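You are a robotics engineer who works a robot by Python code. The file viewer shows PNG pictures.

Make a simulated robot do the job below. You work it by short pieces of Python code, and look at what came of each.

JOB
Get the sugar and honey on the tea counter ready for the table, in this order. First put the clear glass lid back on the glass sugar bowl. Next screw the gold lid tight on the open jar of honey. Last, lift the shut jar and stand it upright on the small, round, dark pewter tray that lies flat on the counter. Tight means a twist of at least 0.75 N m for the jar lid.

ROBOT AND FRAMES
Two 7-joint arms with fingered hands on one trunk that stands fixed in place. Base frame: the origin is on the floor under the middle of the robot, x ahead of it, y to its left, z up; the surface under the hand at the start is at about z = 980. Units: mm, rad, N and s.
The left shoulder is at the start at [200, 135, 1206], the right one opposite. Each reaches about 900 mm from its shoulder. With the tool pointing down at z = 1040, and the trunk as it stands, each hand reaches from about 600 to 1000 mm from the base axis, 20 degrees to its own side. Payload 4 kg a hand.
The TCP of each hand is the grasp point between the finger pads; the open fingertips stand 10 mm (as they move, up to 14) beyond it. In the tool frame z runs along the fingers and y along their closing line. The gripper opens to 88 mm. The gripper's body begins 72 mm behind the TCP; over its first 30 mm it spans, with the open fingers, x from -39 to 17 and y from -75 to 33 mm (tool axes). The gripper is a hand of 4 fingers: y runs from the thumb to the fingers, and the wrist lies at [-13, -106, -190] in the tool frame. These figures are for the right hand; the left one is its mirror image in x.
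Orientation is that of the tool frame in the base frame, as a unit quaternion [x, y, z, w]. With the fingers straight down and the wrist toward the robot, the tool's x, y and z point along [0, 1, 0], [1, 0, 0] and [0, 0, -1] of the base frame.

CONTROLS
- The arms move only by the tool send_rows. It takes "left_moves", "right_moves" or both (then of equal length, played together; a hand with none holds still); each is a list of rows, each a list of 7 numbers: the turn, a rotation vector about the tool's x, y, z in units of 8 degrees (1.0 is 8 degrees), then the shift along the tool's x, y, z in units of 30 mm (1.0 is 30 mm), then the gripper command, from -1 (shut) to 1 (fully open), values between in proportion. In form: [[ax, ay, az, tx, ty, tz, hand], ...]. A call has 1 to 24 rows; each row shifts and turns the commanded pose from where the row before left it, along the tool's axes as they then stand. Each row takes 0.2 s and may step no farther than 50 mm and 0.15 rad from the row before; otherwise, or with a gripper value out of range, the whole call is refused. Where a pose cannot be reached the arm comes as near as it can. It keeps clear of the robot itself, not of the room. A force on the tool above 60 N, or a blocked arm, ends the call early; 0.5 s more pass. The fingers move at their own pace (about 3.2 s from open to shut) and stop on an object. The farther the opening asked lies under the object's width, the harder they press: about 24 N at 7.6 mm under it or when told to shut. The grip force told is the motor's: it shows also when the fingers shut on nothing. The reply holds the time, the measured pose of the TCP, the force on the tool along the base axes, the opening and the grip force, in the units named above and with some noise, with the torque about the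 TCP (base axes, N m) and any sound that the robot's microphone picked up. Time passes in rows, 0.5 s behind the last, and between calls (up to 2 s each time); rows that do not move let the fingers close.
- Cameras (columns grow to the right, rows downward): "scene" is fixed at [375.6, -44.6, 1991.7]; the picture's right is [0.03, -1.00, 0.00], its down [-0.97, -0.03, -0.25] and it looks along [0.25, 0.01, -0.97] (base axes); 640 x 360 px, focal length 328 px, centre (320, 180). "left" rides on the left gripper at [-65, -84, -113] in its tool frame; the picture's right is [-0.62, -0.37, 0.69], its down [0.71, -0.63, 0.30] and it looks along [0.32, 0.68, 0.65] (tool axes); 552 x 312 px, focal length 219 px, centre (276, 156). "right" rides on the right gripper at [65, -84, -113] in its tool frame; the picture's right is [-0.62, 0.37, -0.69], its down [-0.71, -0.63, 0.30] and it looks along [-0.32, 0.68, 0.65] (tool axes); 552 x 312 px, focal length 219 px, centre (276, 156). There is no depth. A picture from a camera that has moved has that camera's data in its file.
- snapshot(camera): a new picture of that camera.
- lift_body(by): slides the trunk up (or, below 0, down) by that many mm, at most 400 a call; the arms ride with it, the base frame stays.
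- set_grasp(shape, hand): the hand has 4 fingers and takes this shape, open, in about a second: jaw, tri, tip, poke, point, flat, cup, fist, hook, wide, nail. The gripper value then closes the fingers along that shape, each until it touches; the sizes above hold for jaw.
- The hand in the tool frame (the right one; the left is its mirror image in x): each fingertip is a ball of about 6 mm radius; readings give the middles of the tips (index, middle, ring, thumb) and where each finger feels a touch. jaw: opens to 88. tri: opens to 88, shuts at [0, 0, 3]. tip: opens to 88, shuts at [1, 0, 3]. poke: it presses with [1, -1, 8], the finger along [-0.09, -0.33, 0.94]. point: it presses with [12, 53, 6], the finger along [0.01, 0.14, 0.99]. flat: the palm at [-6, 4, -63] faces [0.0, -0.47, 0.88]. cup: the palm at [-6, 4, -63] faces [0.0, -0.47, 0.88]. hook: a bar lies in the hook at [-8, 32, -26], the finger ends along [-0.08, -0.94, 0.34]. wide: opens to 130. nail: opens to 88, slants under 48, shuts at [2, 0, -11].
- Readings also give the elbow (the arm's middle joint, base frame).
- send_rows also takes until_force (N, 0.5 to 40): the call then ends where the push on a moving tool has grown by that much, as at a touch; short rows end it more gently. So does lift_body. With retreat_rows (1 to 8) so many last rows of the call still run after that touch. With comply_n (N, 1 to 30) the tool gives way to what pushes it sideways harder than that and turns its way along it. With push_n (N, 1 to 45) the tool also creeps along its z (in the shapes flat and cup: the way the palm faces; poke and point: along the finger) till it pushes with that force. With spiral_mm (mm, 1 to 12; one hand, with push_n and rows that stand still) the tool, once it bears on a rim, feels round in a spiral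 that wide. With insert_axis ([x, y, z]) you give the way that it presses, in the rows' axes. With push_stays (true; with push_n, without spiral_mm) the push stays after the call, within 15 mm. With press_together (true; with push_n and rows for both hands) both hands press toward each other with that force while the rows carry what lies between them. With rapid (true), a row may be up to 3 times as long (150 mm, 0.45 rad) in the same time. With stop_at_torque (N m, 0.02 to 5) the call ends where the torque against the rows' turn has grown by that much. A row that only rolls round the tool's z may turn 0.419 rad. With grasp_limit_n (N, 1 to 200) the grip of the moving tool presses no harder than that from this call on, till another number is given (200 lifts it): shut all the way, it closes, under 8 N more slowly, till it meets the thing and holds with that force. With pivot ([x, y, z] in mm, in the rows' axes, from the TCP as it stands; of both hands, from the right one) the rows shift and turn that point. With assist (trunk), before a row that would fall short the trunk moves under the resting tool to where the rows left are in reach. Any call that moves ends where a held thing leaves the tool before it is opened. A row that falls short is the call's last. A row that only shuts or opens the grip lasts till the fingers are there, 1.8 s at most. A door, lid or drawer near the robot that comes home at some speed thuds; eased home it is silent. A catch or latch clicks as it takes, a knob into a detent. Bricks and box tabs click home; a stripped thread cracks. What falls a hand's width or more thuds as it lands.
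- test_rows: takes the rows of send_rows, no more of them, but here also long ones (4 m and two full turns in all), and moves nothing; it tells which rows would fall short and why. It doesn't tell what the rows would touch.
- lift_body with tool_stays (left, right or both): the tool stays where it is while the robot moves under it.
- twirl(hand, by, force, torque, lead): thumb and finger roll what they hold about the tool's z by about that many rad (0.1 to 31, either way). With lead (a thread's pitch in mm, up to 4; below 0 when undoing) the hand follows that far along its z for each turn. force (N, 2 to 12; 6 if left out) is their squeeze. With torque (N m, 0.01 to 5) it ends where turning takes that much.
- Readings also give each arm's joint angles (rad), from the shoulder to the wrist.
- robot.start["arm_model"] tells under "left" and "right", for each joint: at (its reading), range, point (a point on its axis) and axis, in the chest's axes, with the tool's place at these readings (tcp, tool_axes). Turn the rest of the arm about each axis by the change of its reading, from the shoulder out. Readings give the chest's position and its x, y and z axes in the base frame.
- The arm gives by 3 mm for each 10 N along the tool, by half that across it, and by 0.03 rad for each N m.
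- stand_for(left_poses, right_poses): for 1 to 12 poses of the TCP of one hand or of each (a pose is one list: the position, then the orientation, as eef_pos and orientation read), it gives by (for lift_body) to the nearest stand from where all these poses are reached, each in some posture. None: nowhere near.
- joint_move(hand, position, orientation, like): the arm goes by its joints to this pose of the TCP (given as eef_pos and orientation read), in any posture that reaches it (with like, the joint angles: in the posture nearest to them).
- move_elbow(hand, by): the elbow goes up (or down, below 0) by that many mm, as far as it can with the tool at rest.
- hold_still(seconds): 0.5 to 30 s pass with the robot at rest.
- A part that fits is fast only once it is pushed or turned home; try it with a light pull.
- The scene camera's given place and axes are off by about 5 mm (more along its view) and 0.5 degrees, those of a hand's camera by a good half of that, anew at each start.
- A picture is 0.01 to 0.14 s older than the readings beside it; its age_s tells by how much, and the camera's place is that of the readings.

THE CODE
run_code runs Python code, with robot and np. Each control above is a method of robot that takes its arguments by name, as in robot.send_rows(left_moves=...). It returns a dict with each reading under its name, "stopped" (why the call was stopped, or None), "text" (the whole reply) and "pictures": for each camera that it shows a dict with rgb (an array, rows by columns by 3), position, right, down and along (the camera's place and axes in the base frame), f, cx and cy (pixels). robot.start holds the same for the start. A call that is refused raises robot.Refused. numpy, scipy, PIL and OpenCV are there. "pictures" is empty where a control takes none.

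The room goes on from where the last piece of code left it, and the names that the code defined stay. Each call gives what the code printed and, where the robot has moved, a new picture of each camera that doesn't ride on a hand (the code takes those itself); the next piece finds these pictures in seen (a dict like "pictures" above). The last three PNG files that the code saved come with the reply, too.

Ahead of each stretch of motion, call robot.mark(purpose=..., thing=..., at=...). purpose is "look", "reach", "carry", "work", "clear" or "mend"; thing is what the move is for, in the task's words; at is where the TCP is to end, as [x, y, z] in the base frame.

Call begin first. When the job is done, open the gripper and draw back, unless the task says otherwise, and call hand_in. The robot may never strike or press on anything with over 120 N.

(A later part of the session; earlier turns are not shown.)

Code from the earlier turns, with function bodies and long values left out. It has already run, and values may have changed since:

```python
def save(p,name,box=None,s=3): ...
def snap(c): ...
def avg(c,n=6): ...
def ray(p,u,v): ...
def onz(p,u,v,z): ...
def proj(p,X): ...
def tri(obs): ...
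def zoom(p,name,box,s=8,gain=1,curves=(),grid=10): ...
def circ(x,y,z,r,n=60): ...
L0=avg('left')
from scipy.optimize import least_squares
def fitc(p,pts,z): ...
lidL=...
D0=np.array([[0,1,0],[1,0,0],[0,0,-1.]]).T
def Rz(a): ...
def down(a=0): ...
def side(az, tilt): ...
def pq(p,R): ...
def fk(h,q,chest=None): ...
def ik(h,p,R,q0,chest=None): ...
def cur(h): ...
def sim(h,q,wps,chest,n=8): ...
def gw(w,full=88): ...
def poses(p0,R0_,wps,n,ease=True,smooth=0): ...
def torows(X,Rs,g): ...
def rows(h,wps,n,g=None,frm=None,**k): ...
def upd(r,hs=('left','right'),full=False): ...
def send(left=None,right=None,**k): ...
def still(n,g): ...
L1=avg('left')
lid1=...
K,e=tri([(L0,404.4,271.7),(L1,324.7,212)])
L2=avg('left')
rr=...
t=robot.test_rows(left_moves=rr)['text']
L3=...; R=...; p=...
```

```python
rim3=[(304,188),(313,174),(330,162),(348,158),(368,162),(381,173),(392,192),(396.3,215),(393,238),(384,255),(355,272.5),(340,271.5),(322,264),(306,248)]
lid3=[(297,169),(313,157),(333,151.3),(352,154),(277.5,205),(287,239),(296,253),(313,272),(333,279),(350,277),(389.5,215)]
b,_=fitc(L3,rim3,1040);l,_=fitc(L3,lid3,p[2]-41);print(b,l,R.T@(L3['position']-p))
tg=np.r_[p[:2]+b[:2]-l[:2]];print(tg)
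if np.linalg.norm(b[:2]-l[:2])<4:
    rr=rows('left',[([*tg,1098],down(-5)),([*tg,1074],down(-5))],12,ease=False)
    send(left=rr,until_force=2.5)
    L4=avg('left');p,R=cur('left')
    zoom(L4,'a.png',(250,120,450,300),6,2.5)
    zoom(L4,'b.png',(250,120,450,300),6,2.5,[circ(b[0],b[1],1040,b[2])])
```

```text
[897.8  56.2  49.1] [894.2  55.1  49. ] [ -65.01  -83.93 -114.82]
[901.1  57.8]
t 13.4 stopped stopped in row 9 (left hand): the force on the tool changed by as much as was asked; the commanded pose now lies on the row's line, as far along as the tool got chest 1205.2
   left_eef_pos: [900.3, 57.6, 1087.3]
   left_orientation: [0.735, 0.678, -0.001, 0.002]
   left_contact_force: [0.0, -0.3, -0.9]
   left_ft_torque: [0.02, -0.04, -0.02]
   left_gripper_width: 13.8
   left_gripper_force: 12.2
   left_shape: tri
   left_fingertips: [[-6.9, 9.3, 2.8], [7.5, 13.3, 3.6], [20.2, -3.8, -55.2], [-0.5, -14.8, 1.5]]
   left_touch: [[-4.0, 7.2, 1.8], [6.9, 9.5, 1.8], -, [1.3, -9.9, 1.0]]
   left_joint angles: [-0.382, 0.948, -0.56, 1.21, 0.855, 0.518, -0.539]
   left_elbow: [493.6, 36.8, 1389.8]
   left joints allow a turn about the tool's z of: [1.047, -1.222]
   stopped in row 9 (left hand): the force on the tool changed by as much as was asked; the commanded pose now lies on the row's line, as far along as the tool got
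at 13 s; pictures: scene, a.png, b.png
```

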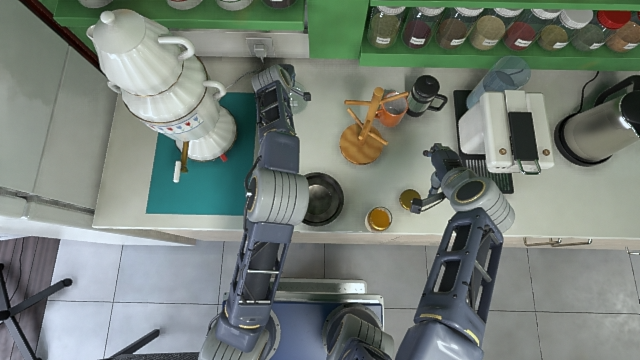

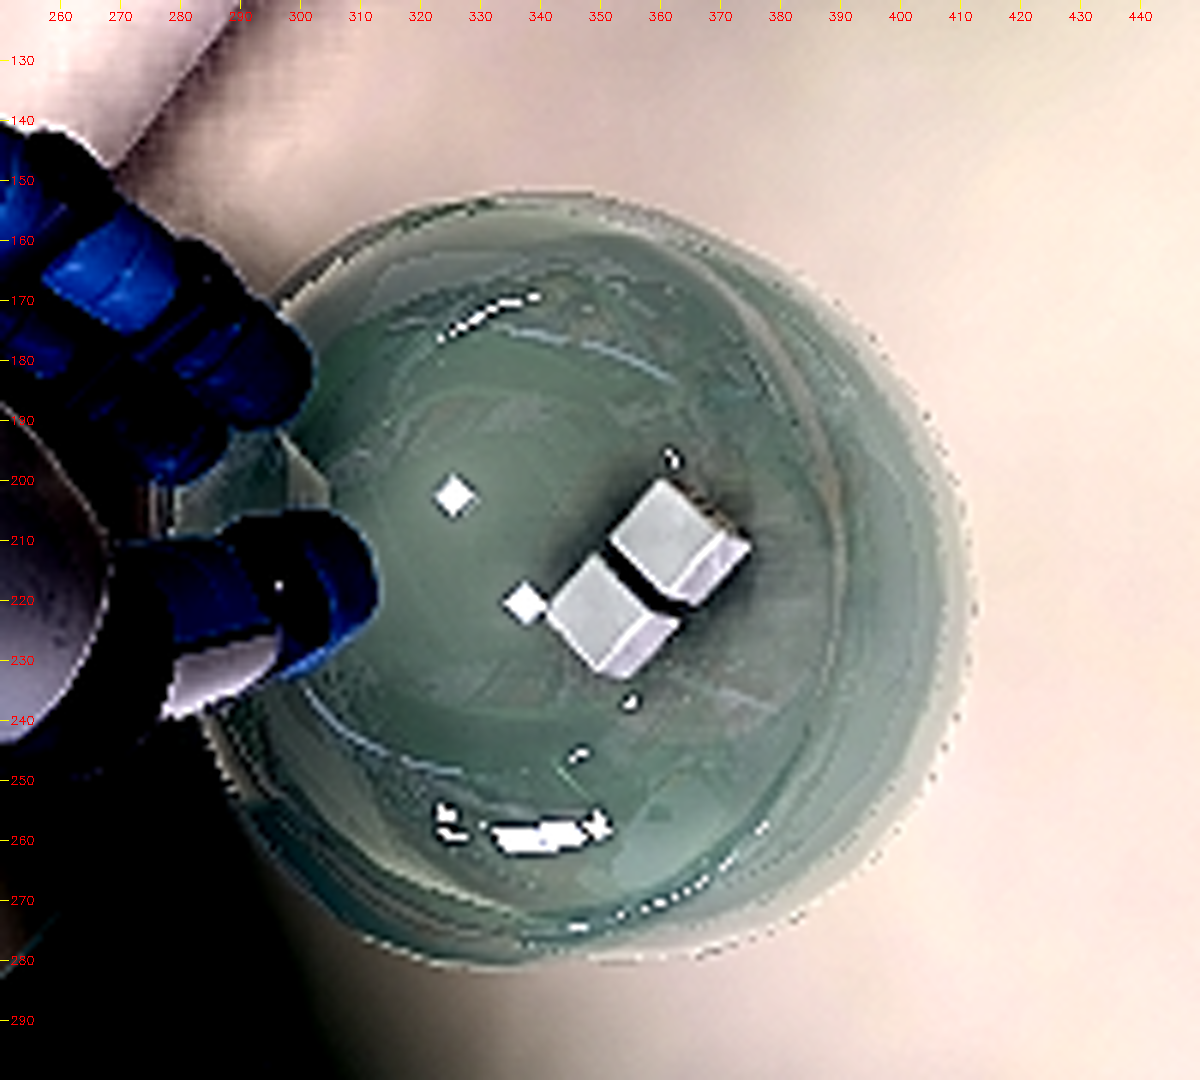

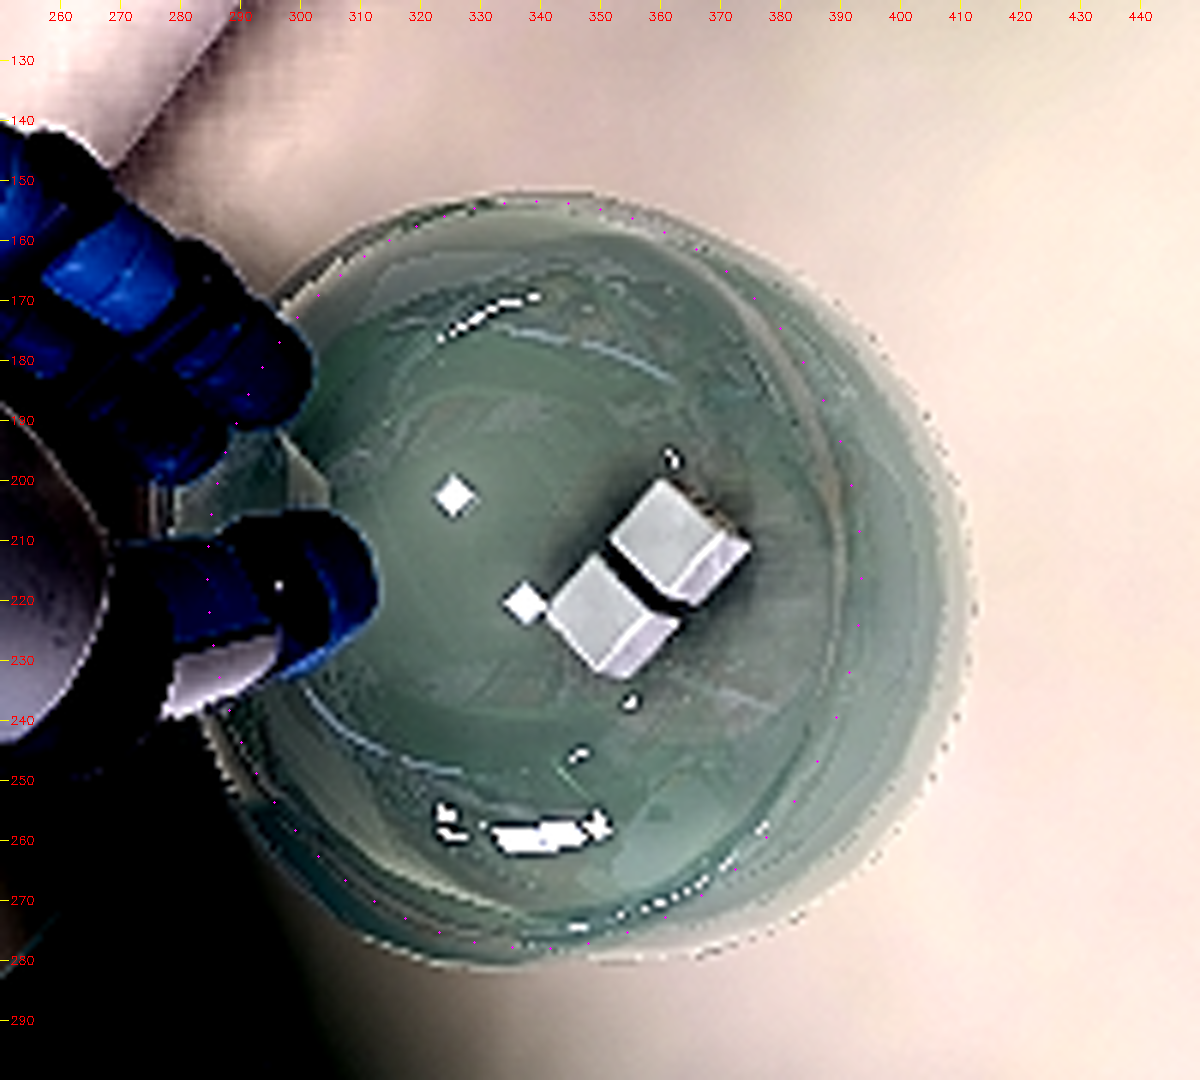

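```python
lid2=[(297,168),(311,158),(330,152.5),(345,153.5),(371,167),(382,184),(389,200),(391.5,218),(388,241),(378,261),(360,276),(336,281),(315,276),(297,262),(284.5,242),(277.3,206)]
for z in (984,987,990,993): print(z,fitc(L0,lidL,z)[0],fitc(L1,lid1,z)[0],fitc(L2,lid2,z))
print(L2['position'],L3['position'],L4['position'])
lid4=[(297,169),(313,158),(332,152.7),(274.7,205),(283.5,239),(290,252),(298,263),(311,275),(332,281.3),(348,279.5)]
for z in (1040,1043,1046,1049): print(z,fitc(L4,lid4,z))
zoom(L4,'a.png',(320,140,425,225),12,3.5)
zoom(L4,'b.png',(270,215,410,295),10,3)
R1=avg('right');zoom(R1,'c.png',(90,0,200,50),10,2.5)
```

```text
984 [555.2 224.3  51.2] [556.7 225.8  51.8] (array([553.9, 226.2,  52. ]), np.float64(1.21))
987 [554.9 223.6  50.8] [555.2 225.3  51. ] (array([552.1, 225.6,  51. ]), np.float64(1.18))
990 [554.6 222.9  50.3] [553.7 224.7  50.3] (array([550.2, 224.9,  50.1]), np.float64(1.16))
993 [554.4 222.2  49.9] [552.3 224.2  49.5] (array([548.4, 224.2,  49.1]), np.float64(1.14))
[ 454.   190.4 1145.8] [ 808.3   -0.1 1224.8] [ 813.4    0.3 1202.4]
1040 (array([902.4,  60.8,  51.4]), np.float64(2.4))
1043 (array([900.8,  59.7,  50.4]), np.float64(2.36))
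1046 (array([899.2,  58.6,  49.5]), np.float64(2.31))
1049 (array([897.5,  57.5,  48.5]), np.float64(2.27))
at 13 s; pictures: a.png, b.png, c.png
```

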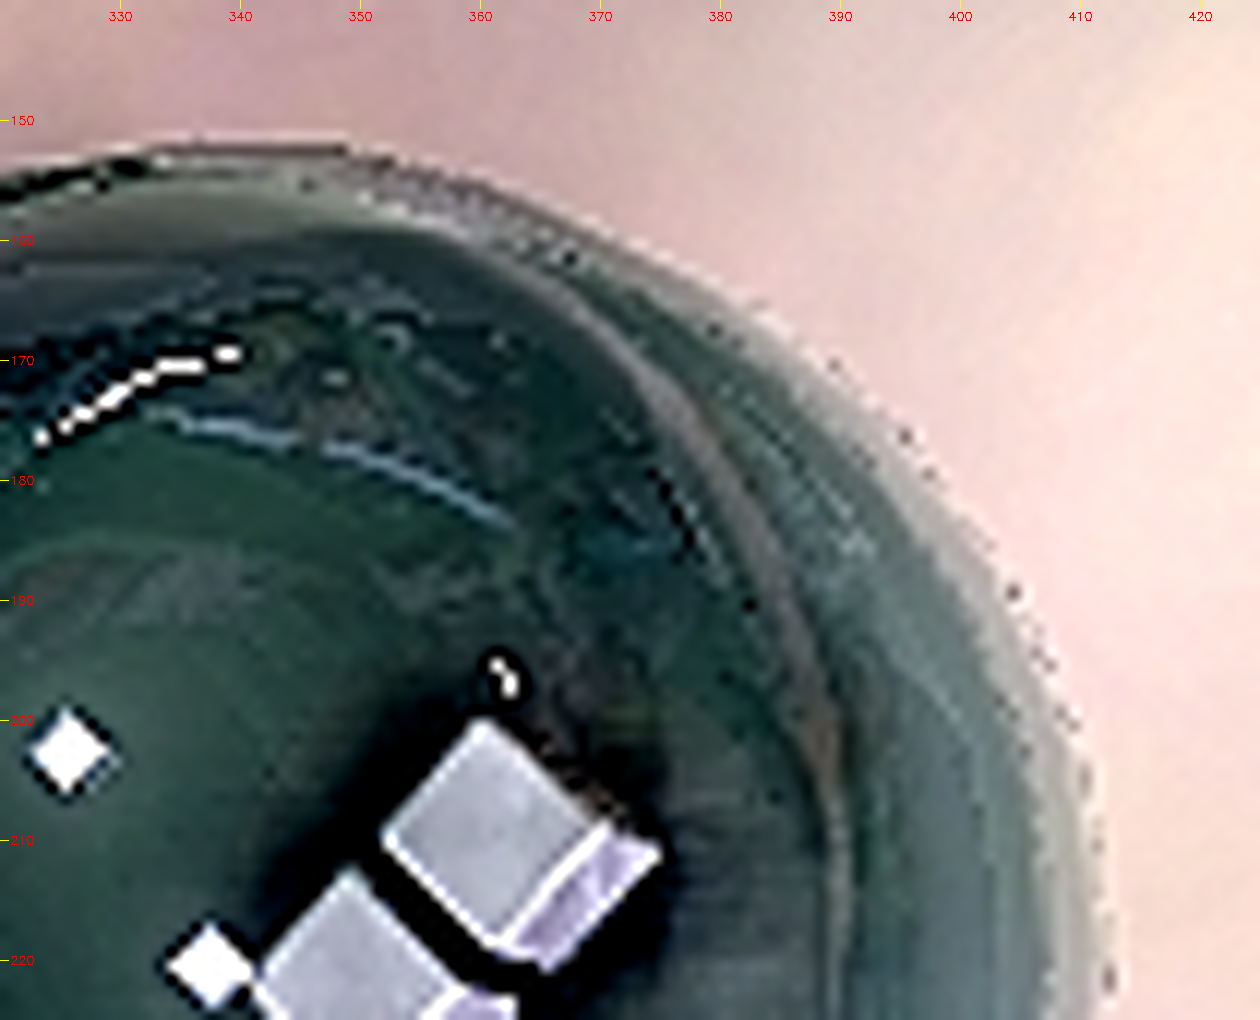

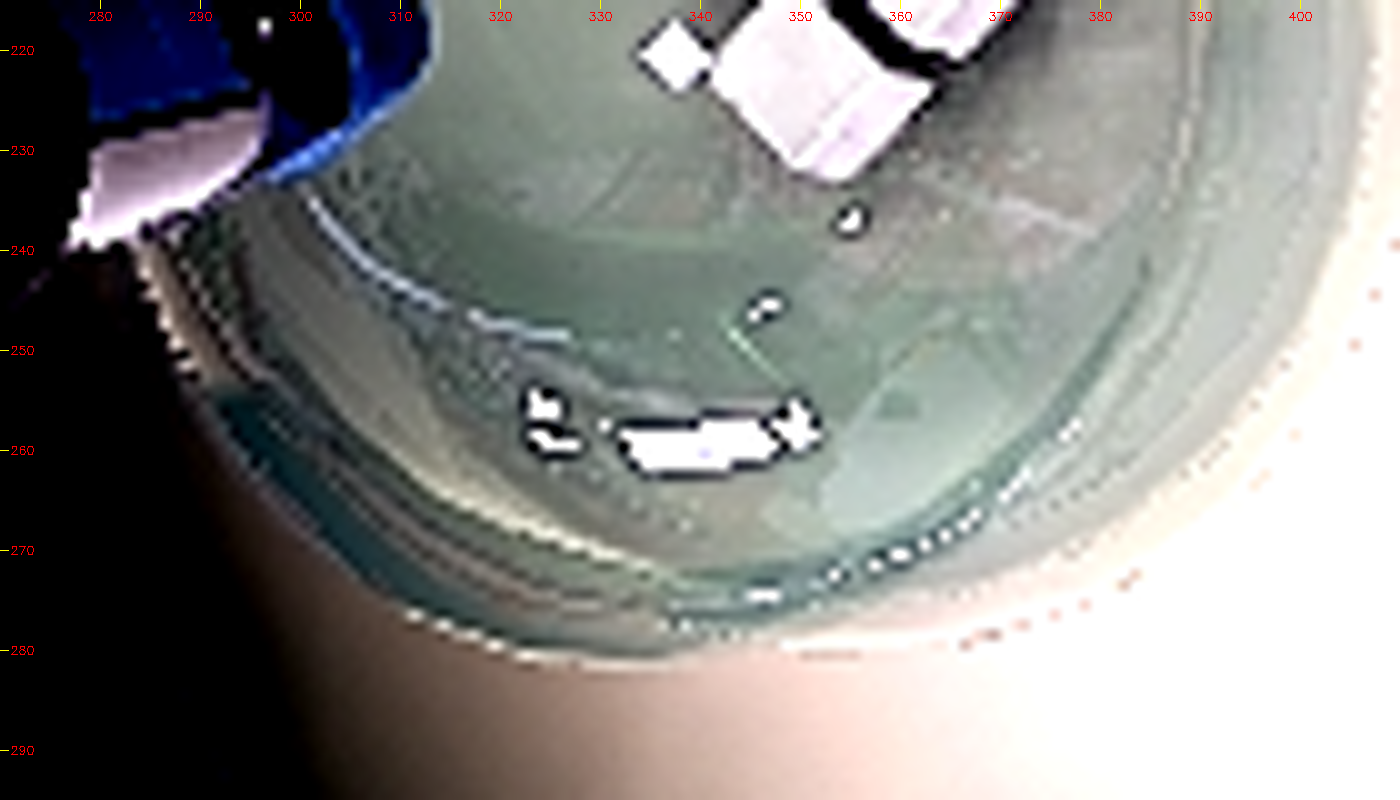

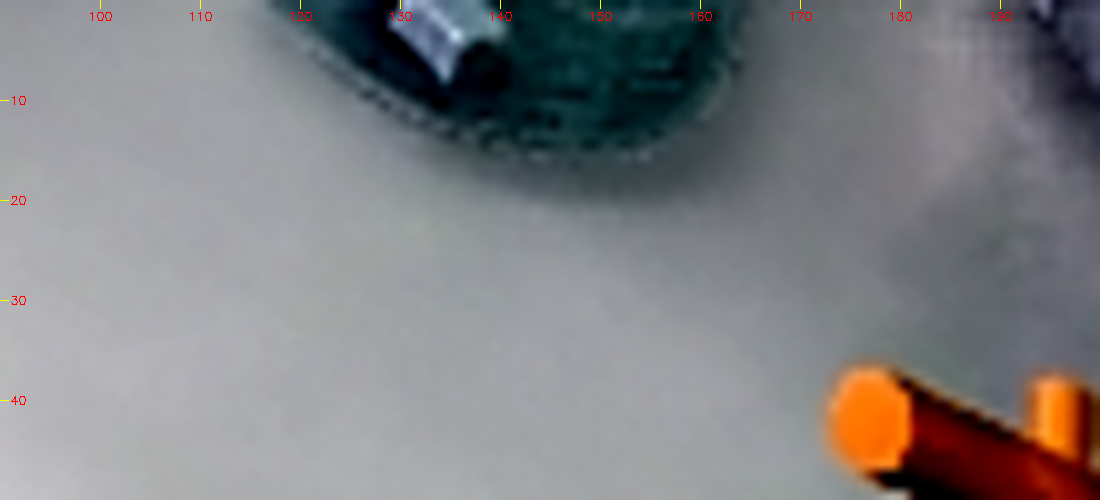

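```python
def silres(p,pts,x,y,z1,z2,r):
    out=[]
    for u,v in pts:
        A=onz(p,u,v,z1)[:2]-[x,y];B=onz(p,u,v,z2)[:2]-[x,y];d=B-A
        t=np.clip(-A@d/(d@d+1e-9),0,1);out.append(np.linalg.norm(A+t*d)-r)
    return np.array(out)
for nm,sets in (('all',[(L0,lidL),(L1,lid1),(L2,lid2)]),('12',[(L1,lid1),(L2,lid2)])):
    f=least_squares(lambda c:np.concatenate([silres(P,pts,*c) for P,pts in sets]),[555,224,981,990,50]);print(nm,f.x,np.std(f.fun))
for P,pts in ((L0,lidL),(L1,lid1),(L2,lid2)):
    f=least_squares(lambda c:silres(P,pts,c[0],c[1],981,c[2],c[3]),[555,224,990,50]);print(f.x,np.std(f.fun))
hh=f.x[2]-981;rl=f.x[3]
for P,pts in ((L3,lid3[:-1]),(L4,lid4[:-1]),(L4,lid4[:-1]+[(390.5,215),(380,175),(387,240)])):
    f=least_squares(lambda c:silres(P,pts,c[0],c[1],c[2],c[2]+hh,rl),[897,56,1040]);print(f.x,f.fun)
zoom(L4,'a.png',(265,140,425,295),8,2.5,[circ(*f.x,rl),circ(*f.x[:2],f.x[2]+hh,rl)])
zoom(L2,'b.png',(265,140,425,295),8,1.0)
```

```text
all [555.32 225.5  977.73 985.42  50.89] 1.288276197144049
12 [561.56 228.54 964.17 975.18  53.71] 1.0992828848000054
[555.51 225.04 981.    51.63] 0.5726196963388315
[554.93 225.46 989.33  49.89] 0.43944182164504225
[551.46 225.44 990.19  49.39] 0.9905105416952026
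[ 894.96   55.5  1058.26] [-0.11 -0.81 -0.72 -0.52  4.64 -2.58 -3.4   0.05  1.4   1.14]
[ 900.23   59.2  1036.13] [-1.08 -1.34 -0.25  5.38 -2.38 -2.39 -1.48  0.67  1.87]
[ 899.32   58.26 1037.22] [-1.17 -1.68 -0.84  5.58 -2.13 -2.22 -1.42  0.55  1.54 -0.57  1.49 -0.19]
at 13 s; pictures: a.png, b.png
```

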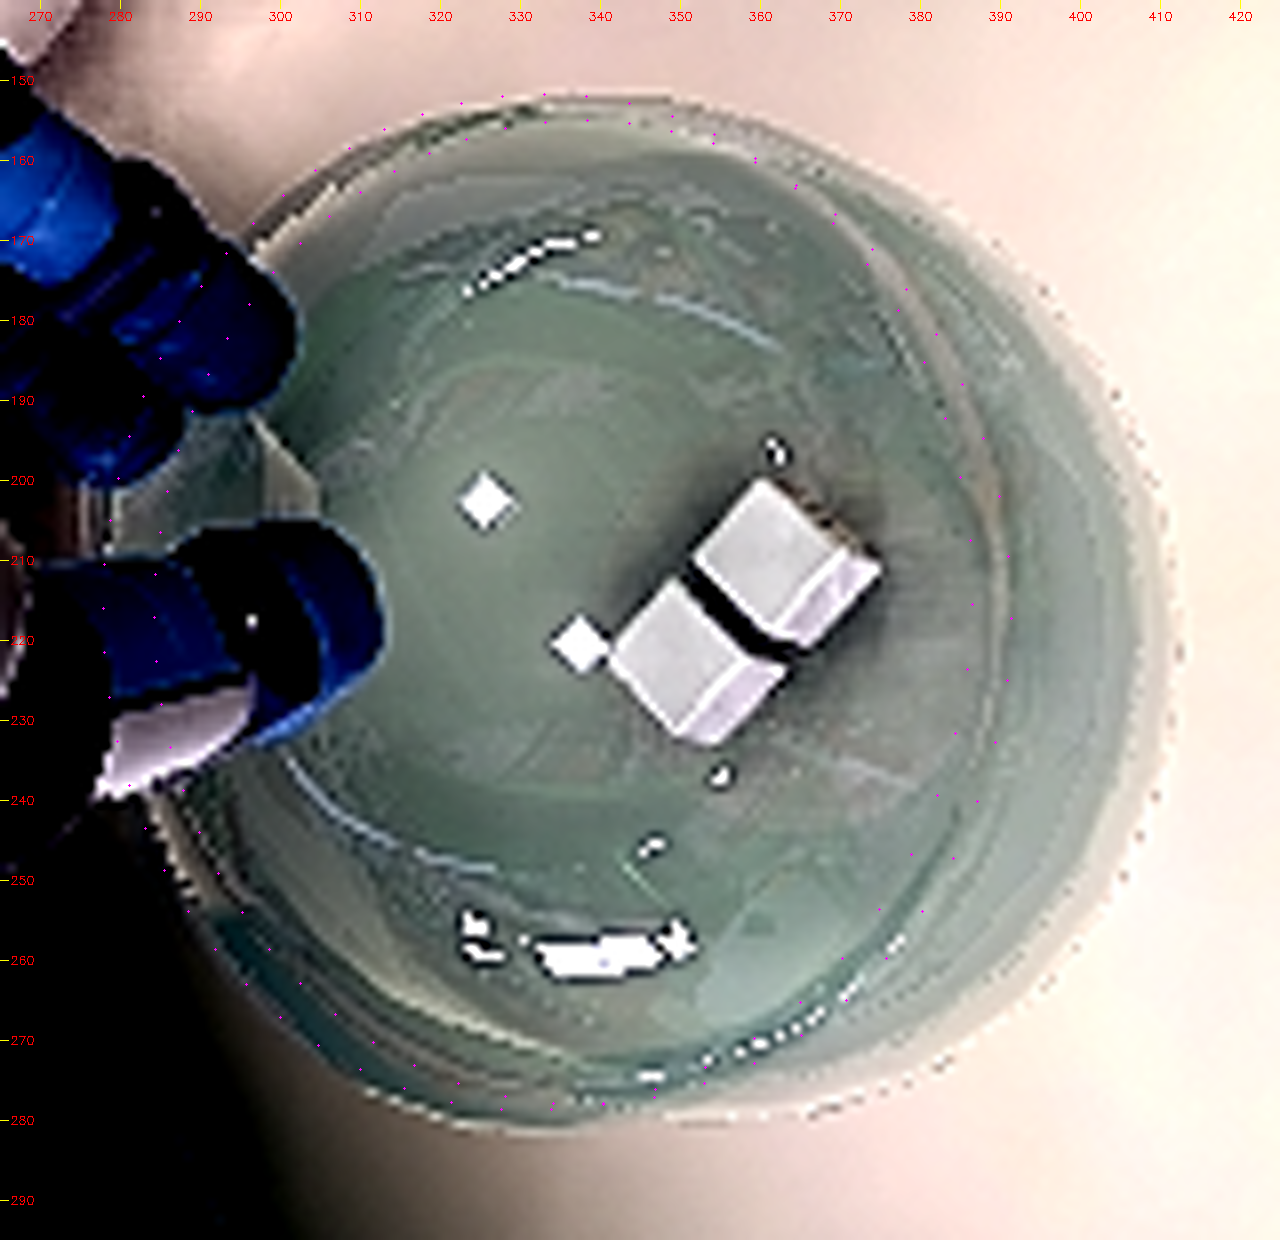

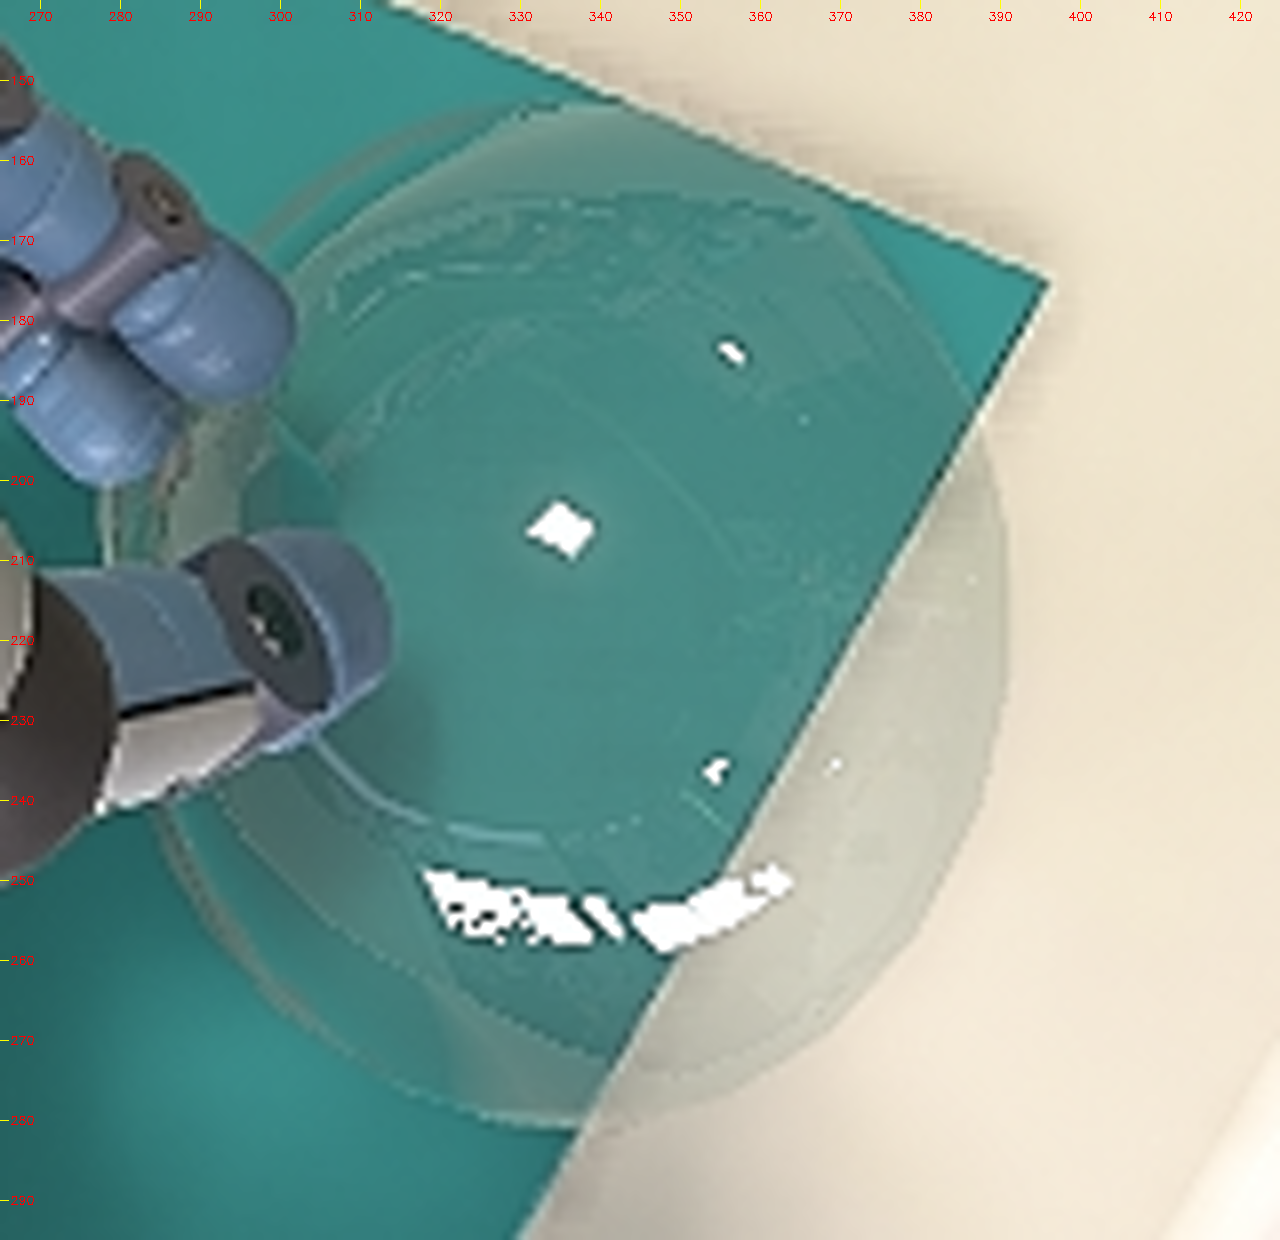

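```python
robot.mark(purpose='work',thing='clear glass lid',at=[898.5,55.5,1082])
rr=rows('left',[([898.7,55.5,1087.3],cur('left')[1])],3,ease=False)+still(4,-1)
send(left=rr,push_n=6)
L5=avg('left');p,R=cur('left')
zoom(L5,'a.png',(265,135,425,295),8,2.5)
zoom(L5,'b.png',(265,135,425,295),8,1,[circ(b[0],b[1],1040,b[2])])
```

```text
t 15.2 stopped None chest 1205.3
   left_eef_pos: [899.1, 57.0, 1081.9]
   left_orientation: [0.735, 0.678, -0.001, 0.003]
   left_contact_force: [-0.1, 0.0, 3.5]
   left_mean force: [0.42, 0.64, 2.58]
   left_ft_torque: [0.04, -0.01, -0.05]
   left_gripper_width: 12.1
   left_gripper_force: 11.6
   left_shape: tri
   left_fingertips: [[-6.7, 6.0, 2.4], [8.1, 12.1, 2.7], [20.2, -3.8, -55.2], [0.2, -10.8, 0.9]]
   left_touch: [[-3.4, 4.2, -0.2], [5.3, 9.4, 2.4], -, [0.6, -7.0, -0.5]]
   left_joint angles: [-0.382, 0.949, -0.548, 1.223, 0.86, 0.499, -0.55]
   left_elbow: [495.6, 36.2, 1389.8]
   left joints allow a turn about the tool's z of: [1.047, -1.222]
at 15 s; pictures: scene, a.png, b.png
```

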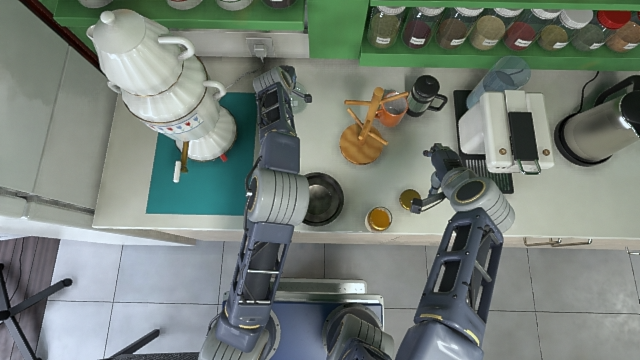

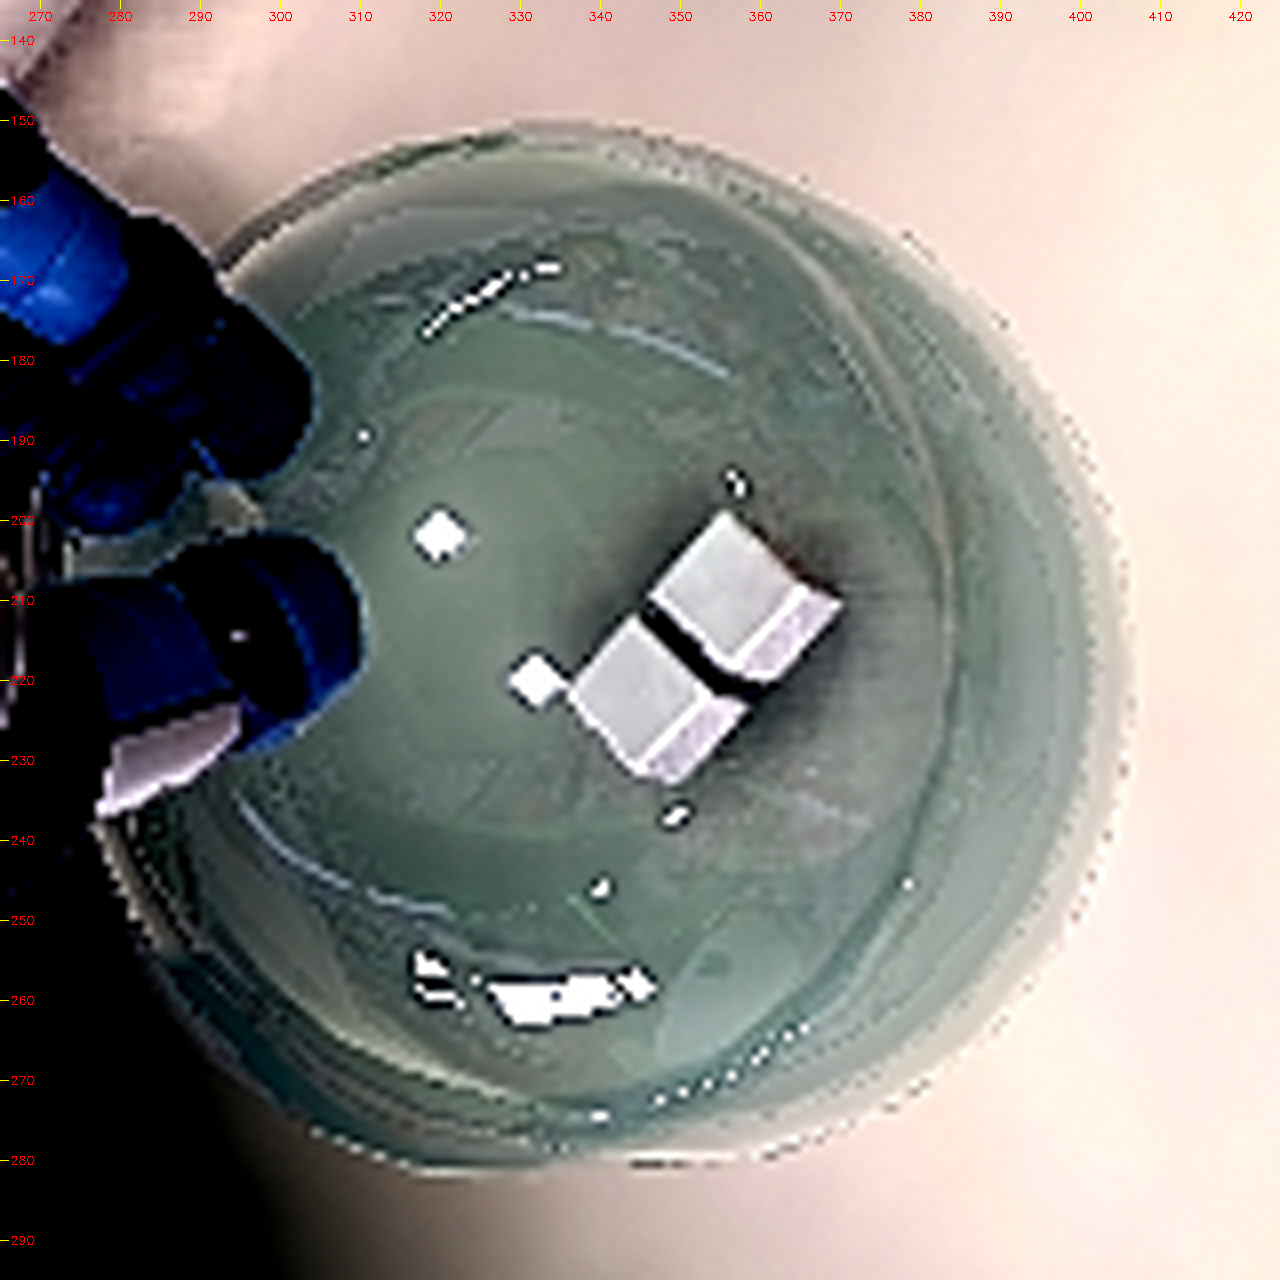

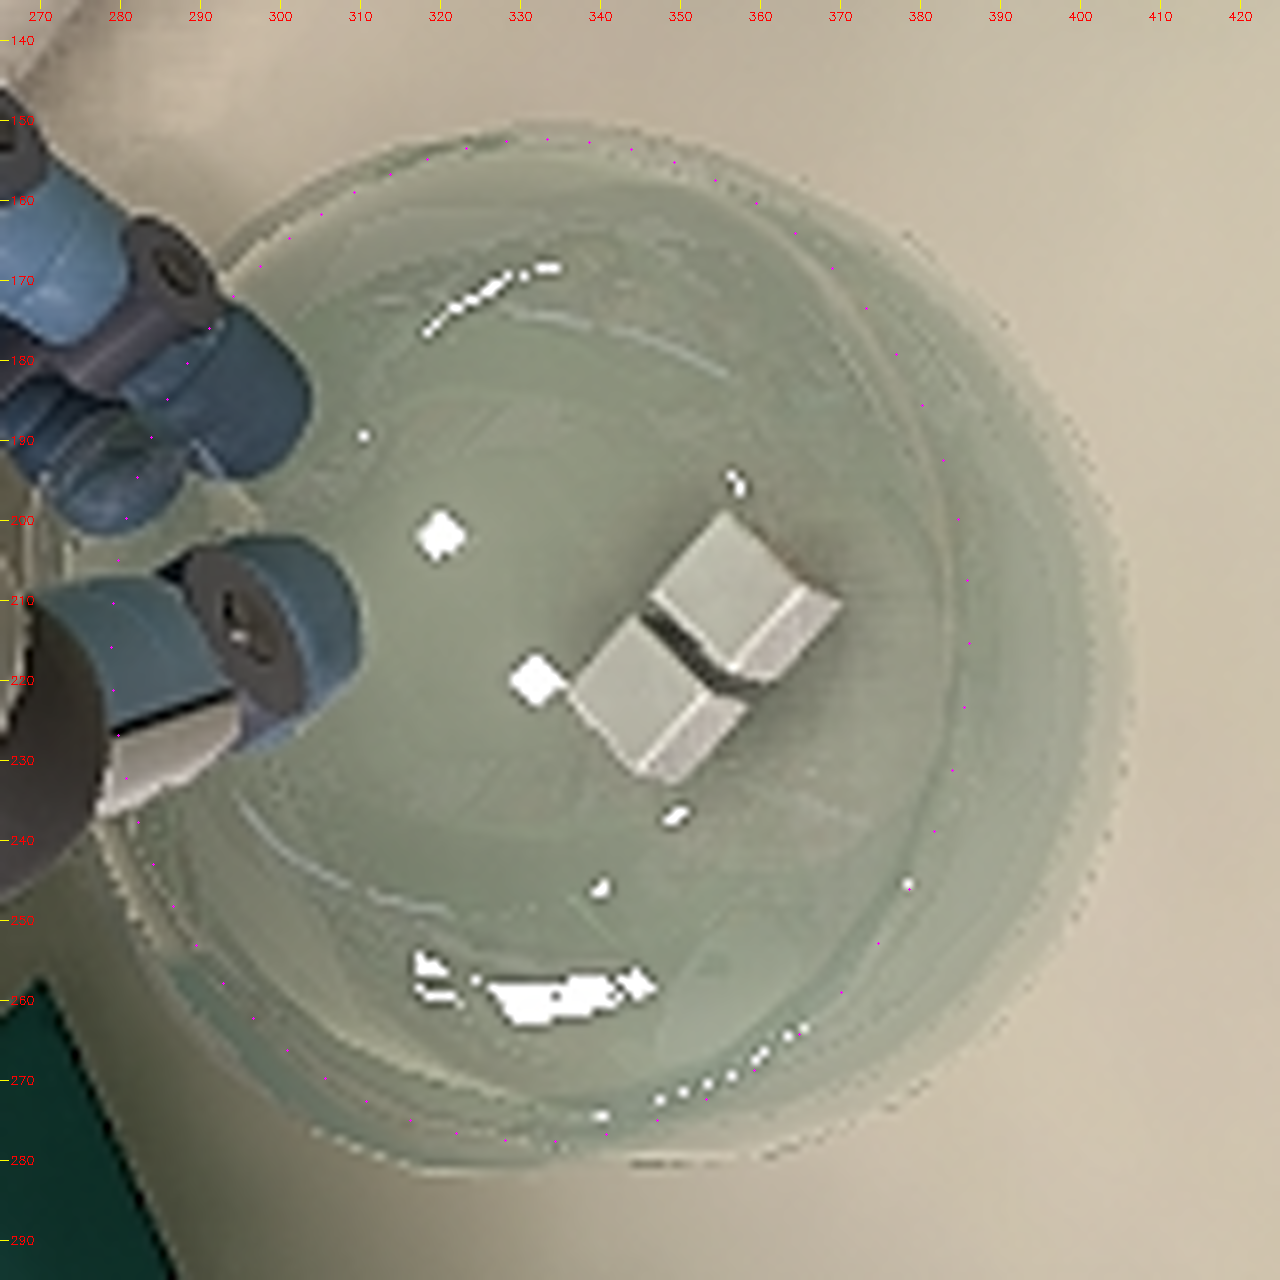

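```python
robot.mark(purpose='work',thing='clear glass lid',at=[898.5,52,1081])
R=cur('left')[1]
rr=rows('left',[([899,56.5,1084.2],R),([898.6,53,1084.2],R)],4,ease=False)
send(left=rr)
L6=avg('left');p,R=cur('left')
zoom(L6,'a.png',(265,135,425,295),8,2.5)
```

```text
t 16.2 stopped None chest 1205.2
   left_eef_pos: [900.3, 52.1, 1083.2]
   left_orientation: [0.735, 0.678, -0.001, 0.002]
   left_contact_force: [-0.3, -0.4, -0.2]
   left_ft_torque: [-0.04, 0.01, -0.01]
   left_gripper_width: 11.9
   left_gripper_force: 11.9
   left_shape: tri
   left_fingertips: [[-6.7, 6.0, 2.4], [8.1, 12.1, 2.7], [20.2, -3.8, -55.2], [-0.8, -11.0, 1.9]]
   left_touch: [[-2.9, 5.2, 0.0], [6.5, 8.5, 1.7], -, [0.8, -6.4, -0.2]]
   left_joint angles: [-0.394, 0.951, -0.555, 1.22, 0.855, 0.503, -0.532]
   left_elbow: [493.8, 33.2, 1390.9]
   left joints allow a turn about the tool's z of: [1.047, -1.222]
at 16 s; pictures: scene, a.png
```

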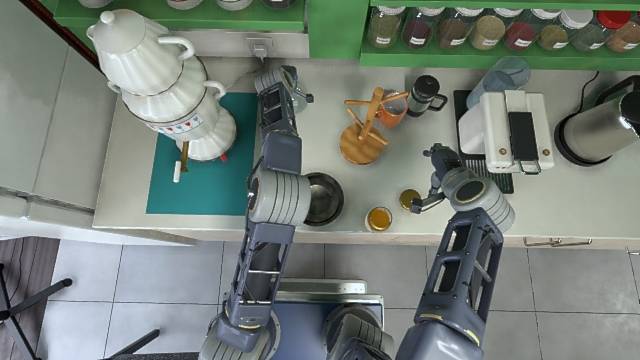

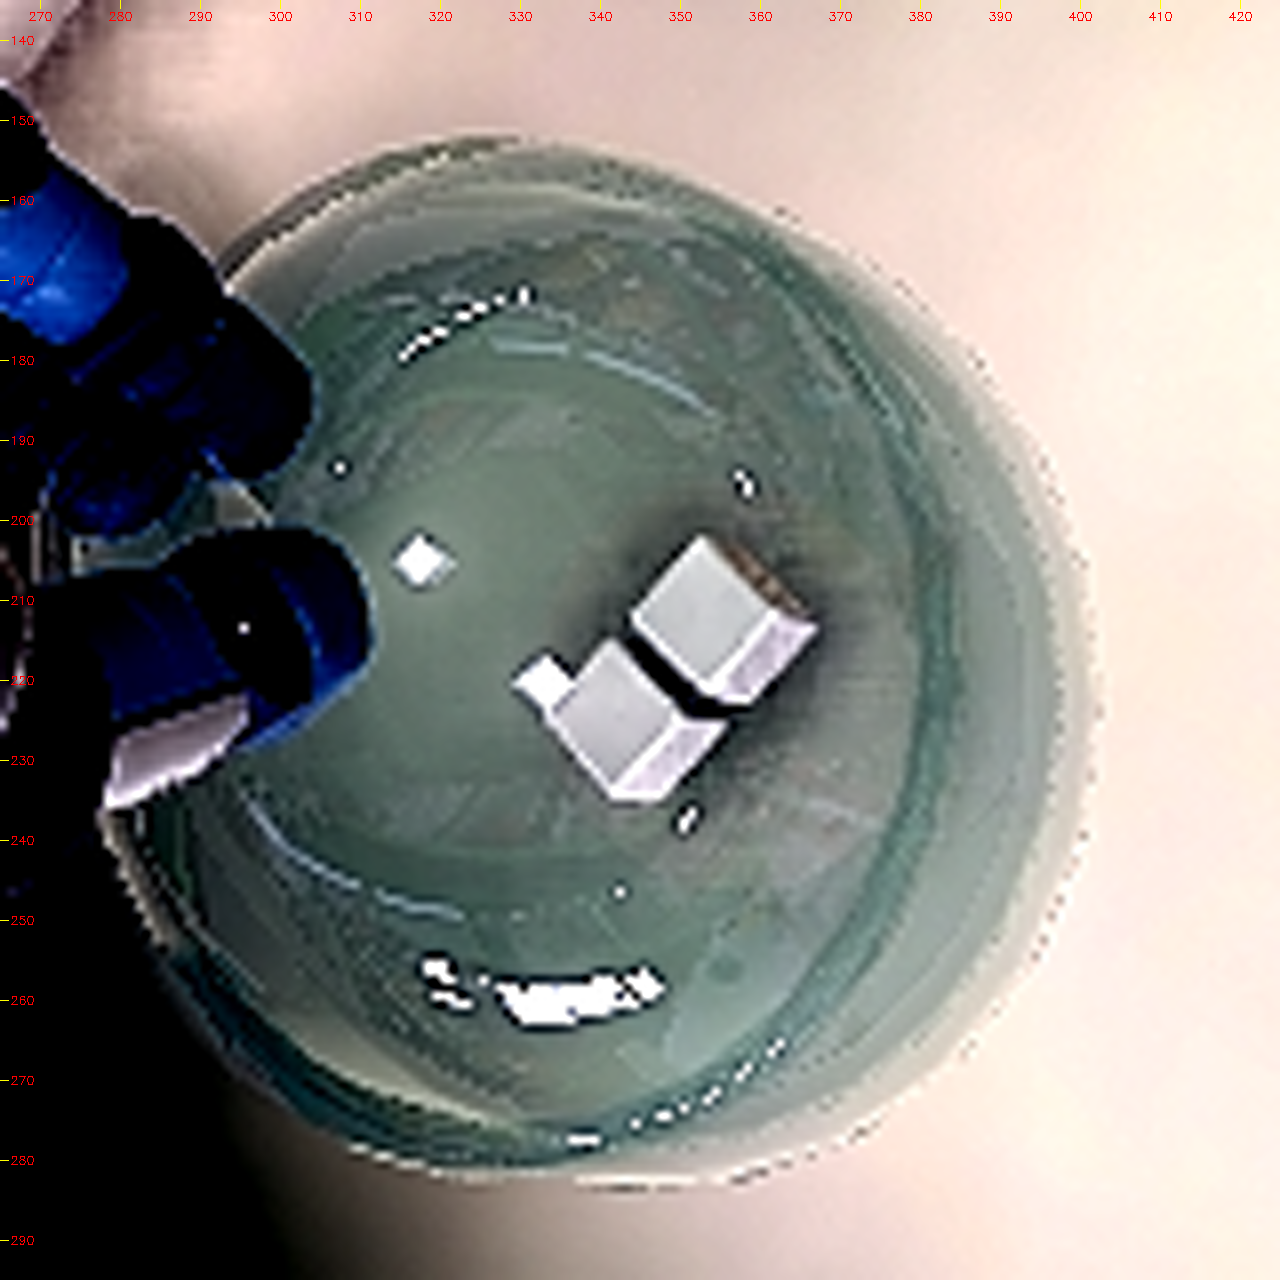

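```python
rr=[[0,0,0,0,0,1.5/30,-1.0]]*5
send(left=rr,until_force=3)
L7=avg('left');p,R=cur('left')
zoom(L7,'a.png',(255,135,415,295),8,2.5)
zoom(L7,'b.png',(255,135,415,295),8,1,[circ(b[0],b[1],1040,b[2])])
```

```text
t 17.3 stopped stopped in row 3 (left hand): the force on the tool changed by as much as was asked; the commanded pose now lies on the row's line, as far along as the tool got chest 1205.2
   left_eef_pos: [899.1, 51.2, 1081.8]
   left_orientation: [0.735, 0.678, -0.001, 0.002]
   left_contact_force: [-0.3, 1.2, 0.1]
   left_ft_torque: [0.0, -0.01, 0.0]
   left_gripper_width: 11.7
   left_gripper_force: 12.0
   left_shape: tri
   left_fingertips: [[-6.7, 6.0, 2.4], [8.1, 12.1, 2.7], [20.2, -3.8, -55.2], [-1.0, -10.4, 1.9]]
   left_touch: [[-2.6, 5.8, 0.3], [6.1, 8.4, 2.3], -, [0.6, -7.1, 0.1]]
   left_joint angles: [-0.393, 0.951, -0.553, 1.218, 0.853, 0.501, -0.532]
   left_elbow: [496.2, 34.7, 1389.4]
   left joints allow a turn about the tool's z of: [1.047, -1.222]
   stopped in row 3 (left hand): the force on the tool changed by as much as was asked; the commanded pose now lies on the row's line, as far along as the tool got
at 17 s; pictures: scene, a.png, b.png
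```

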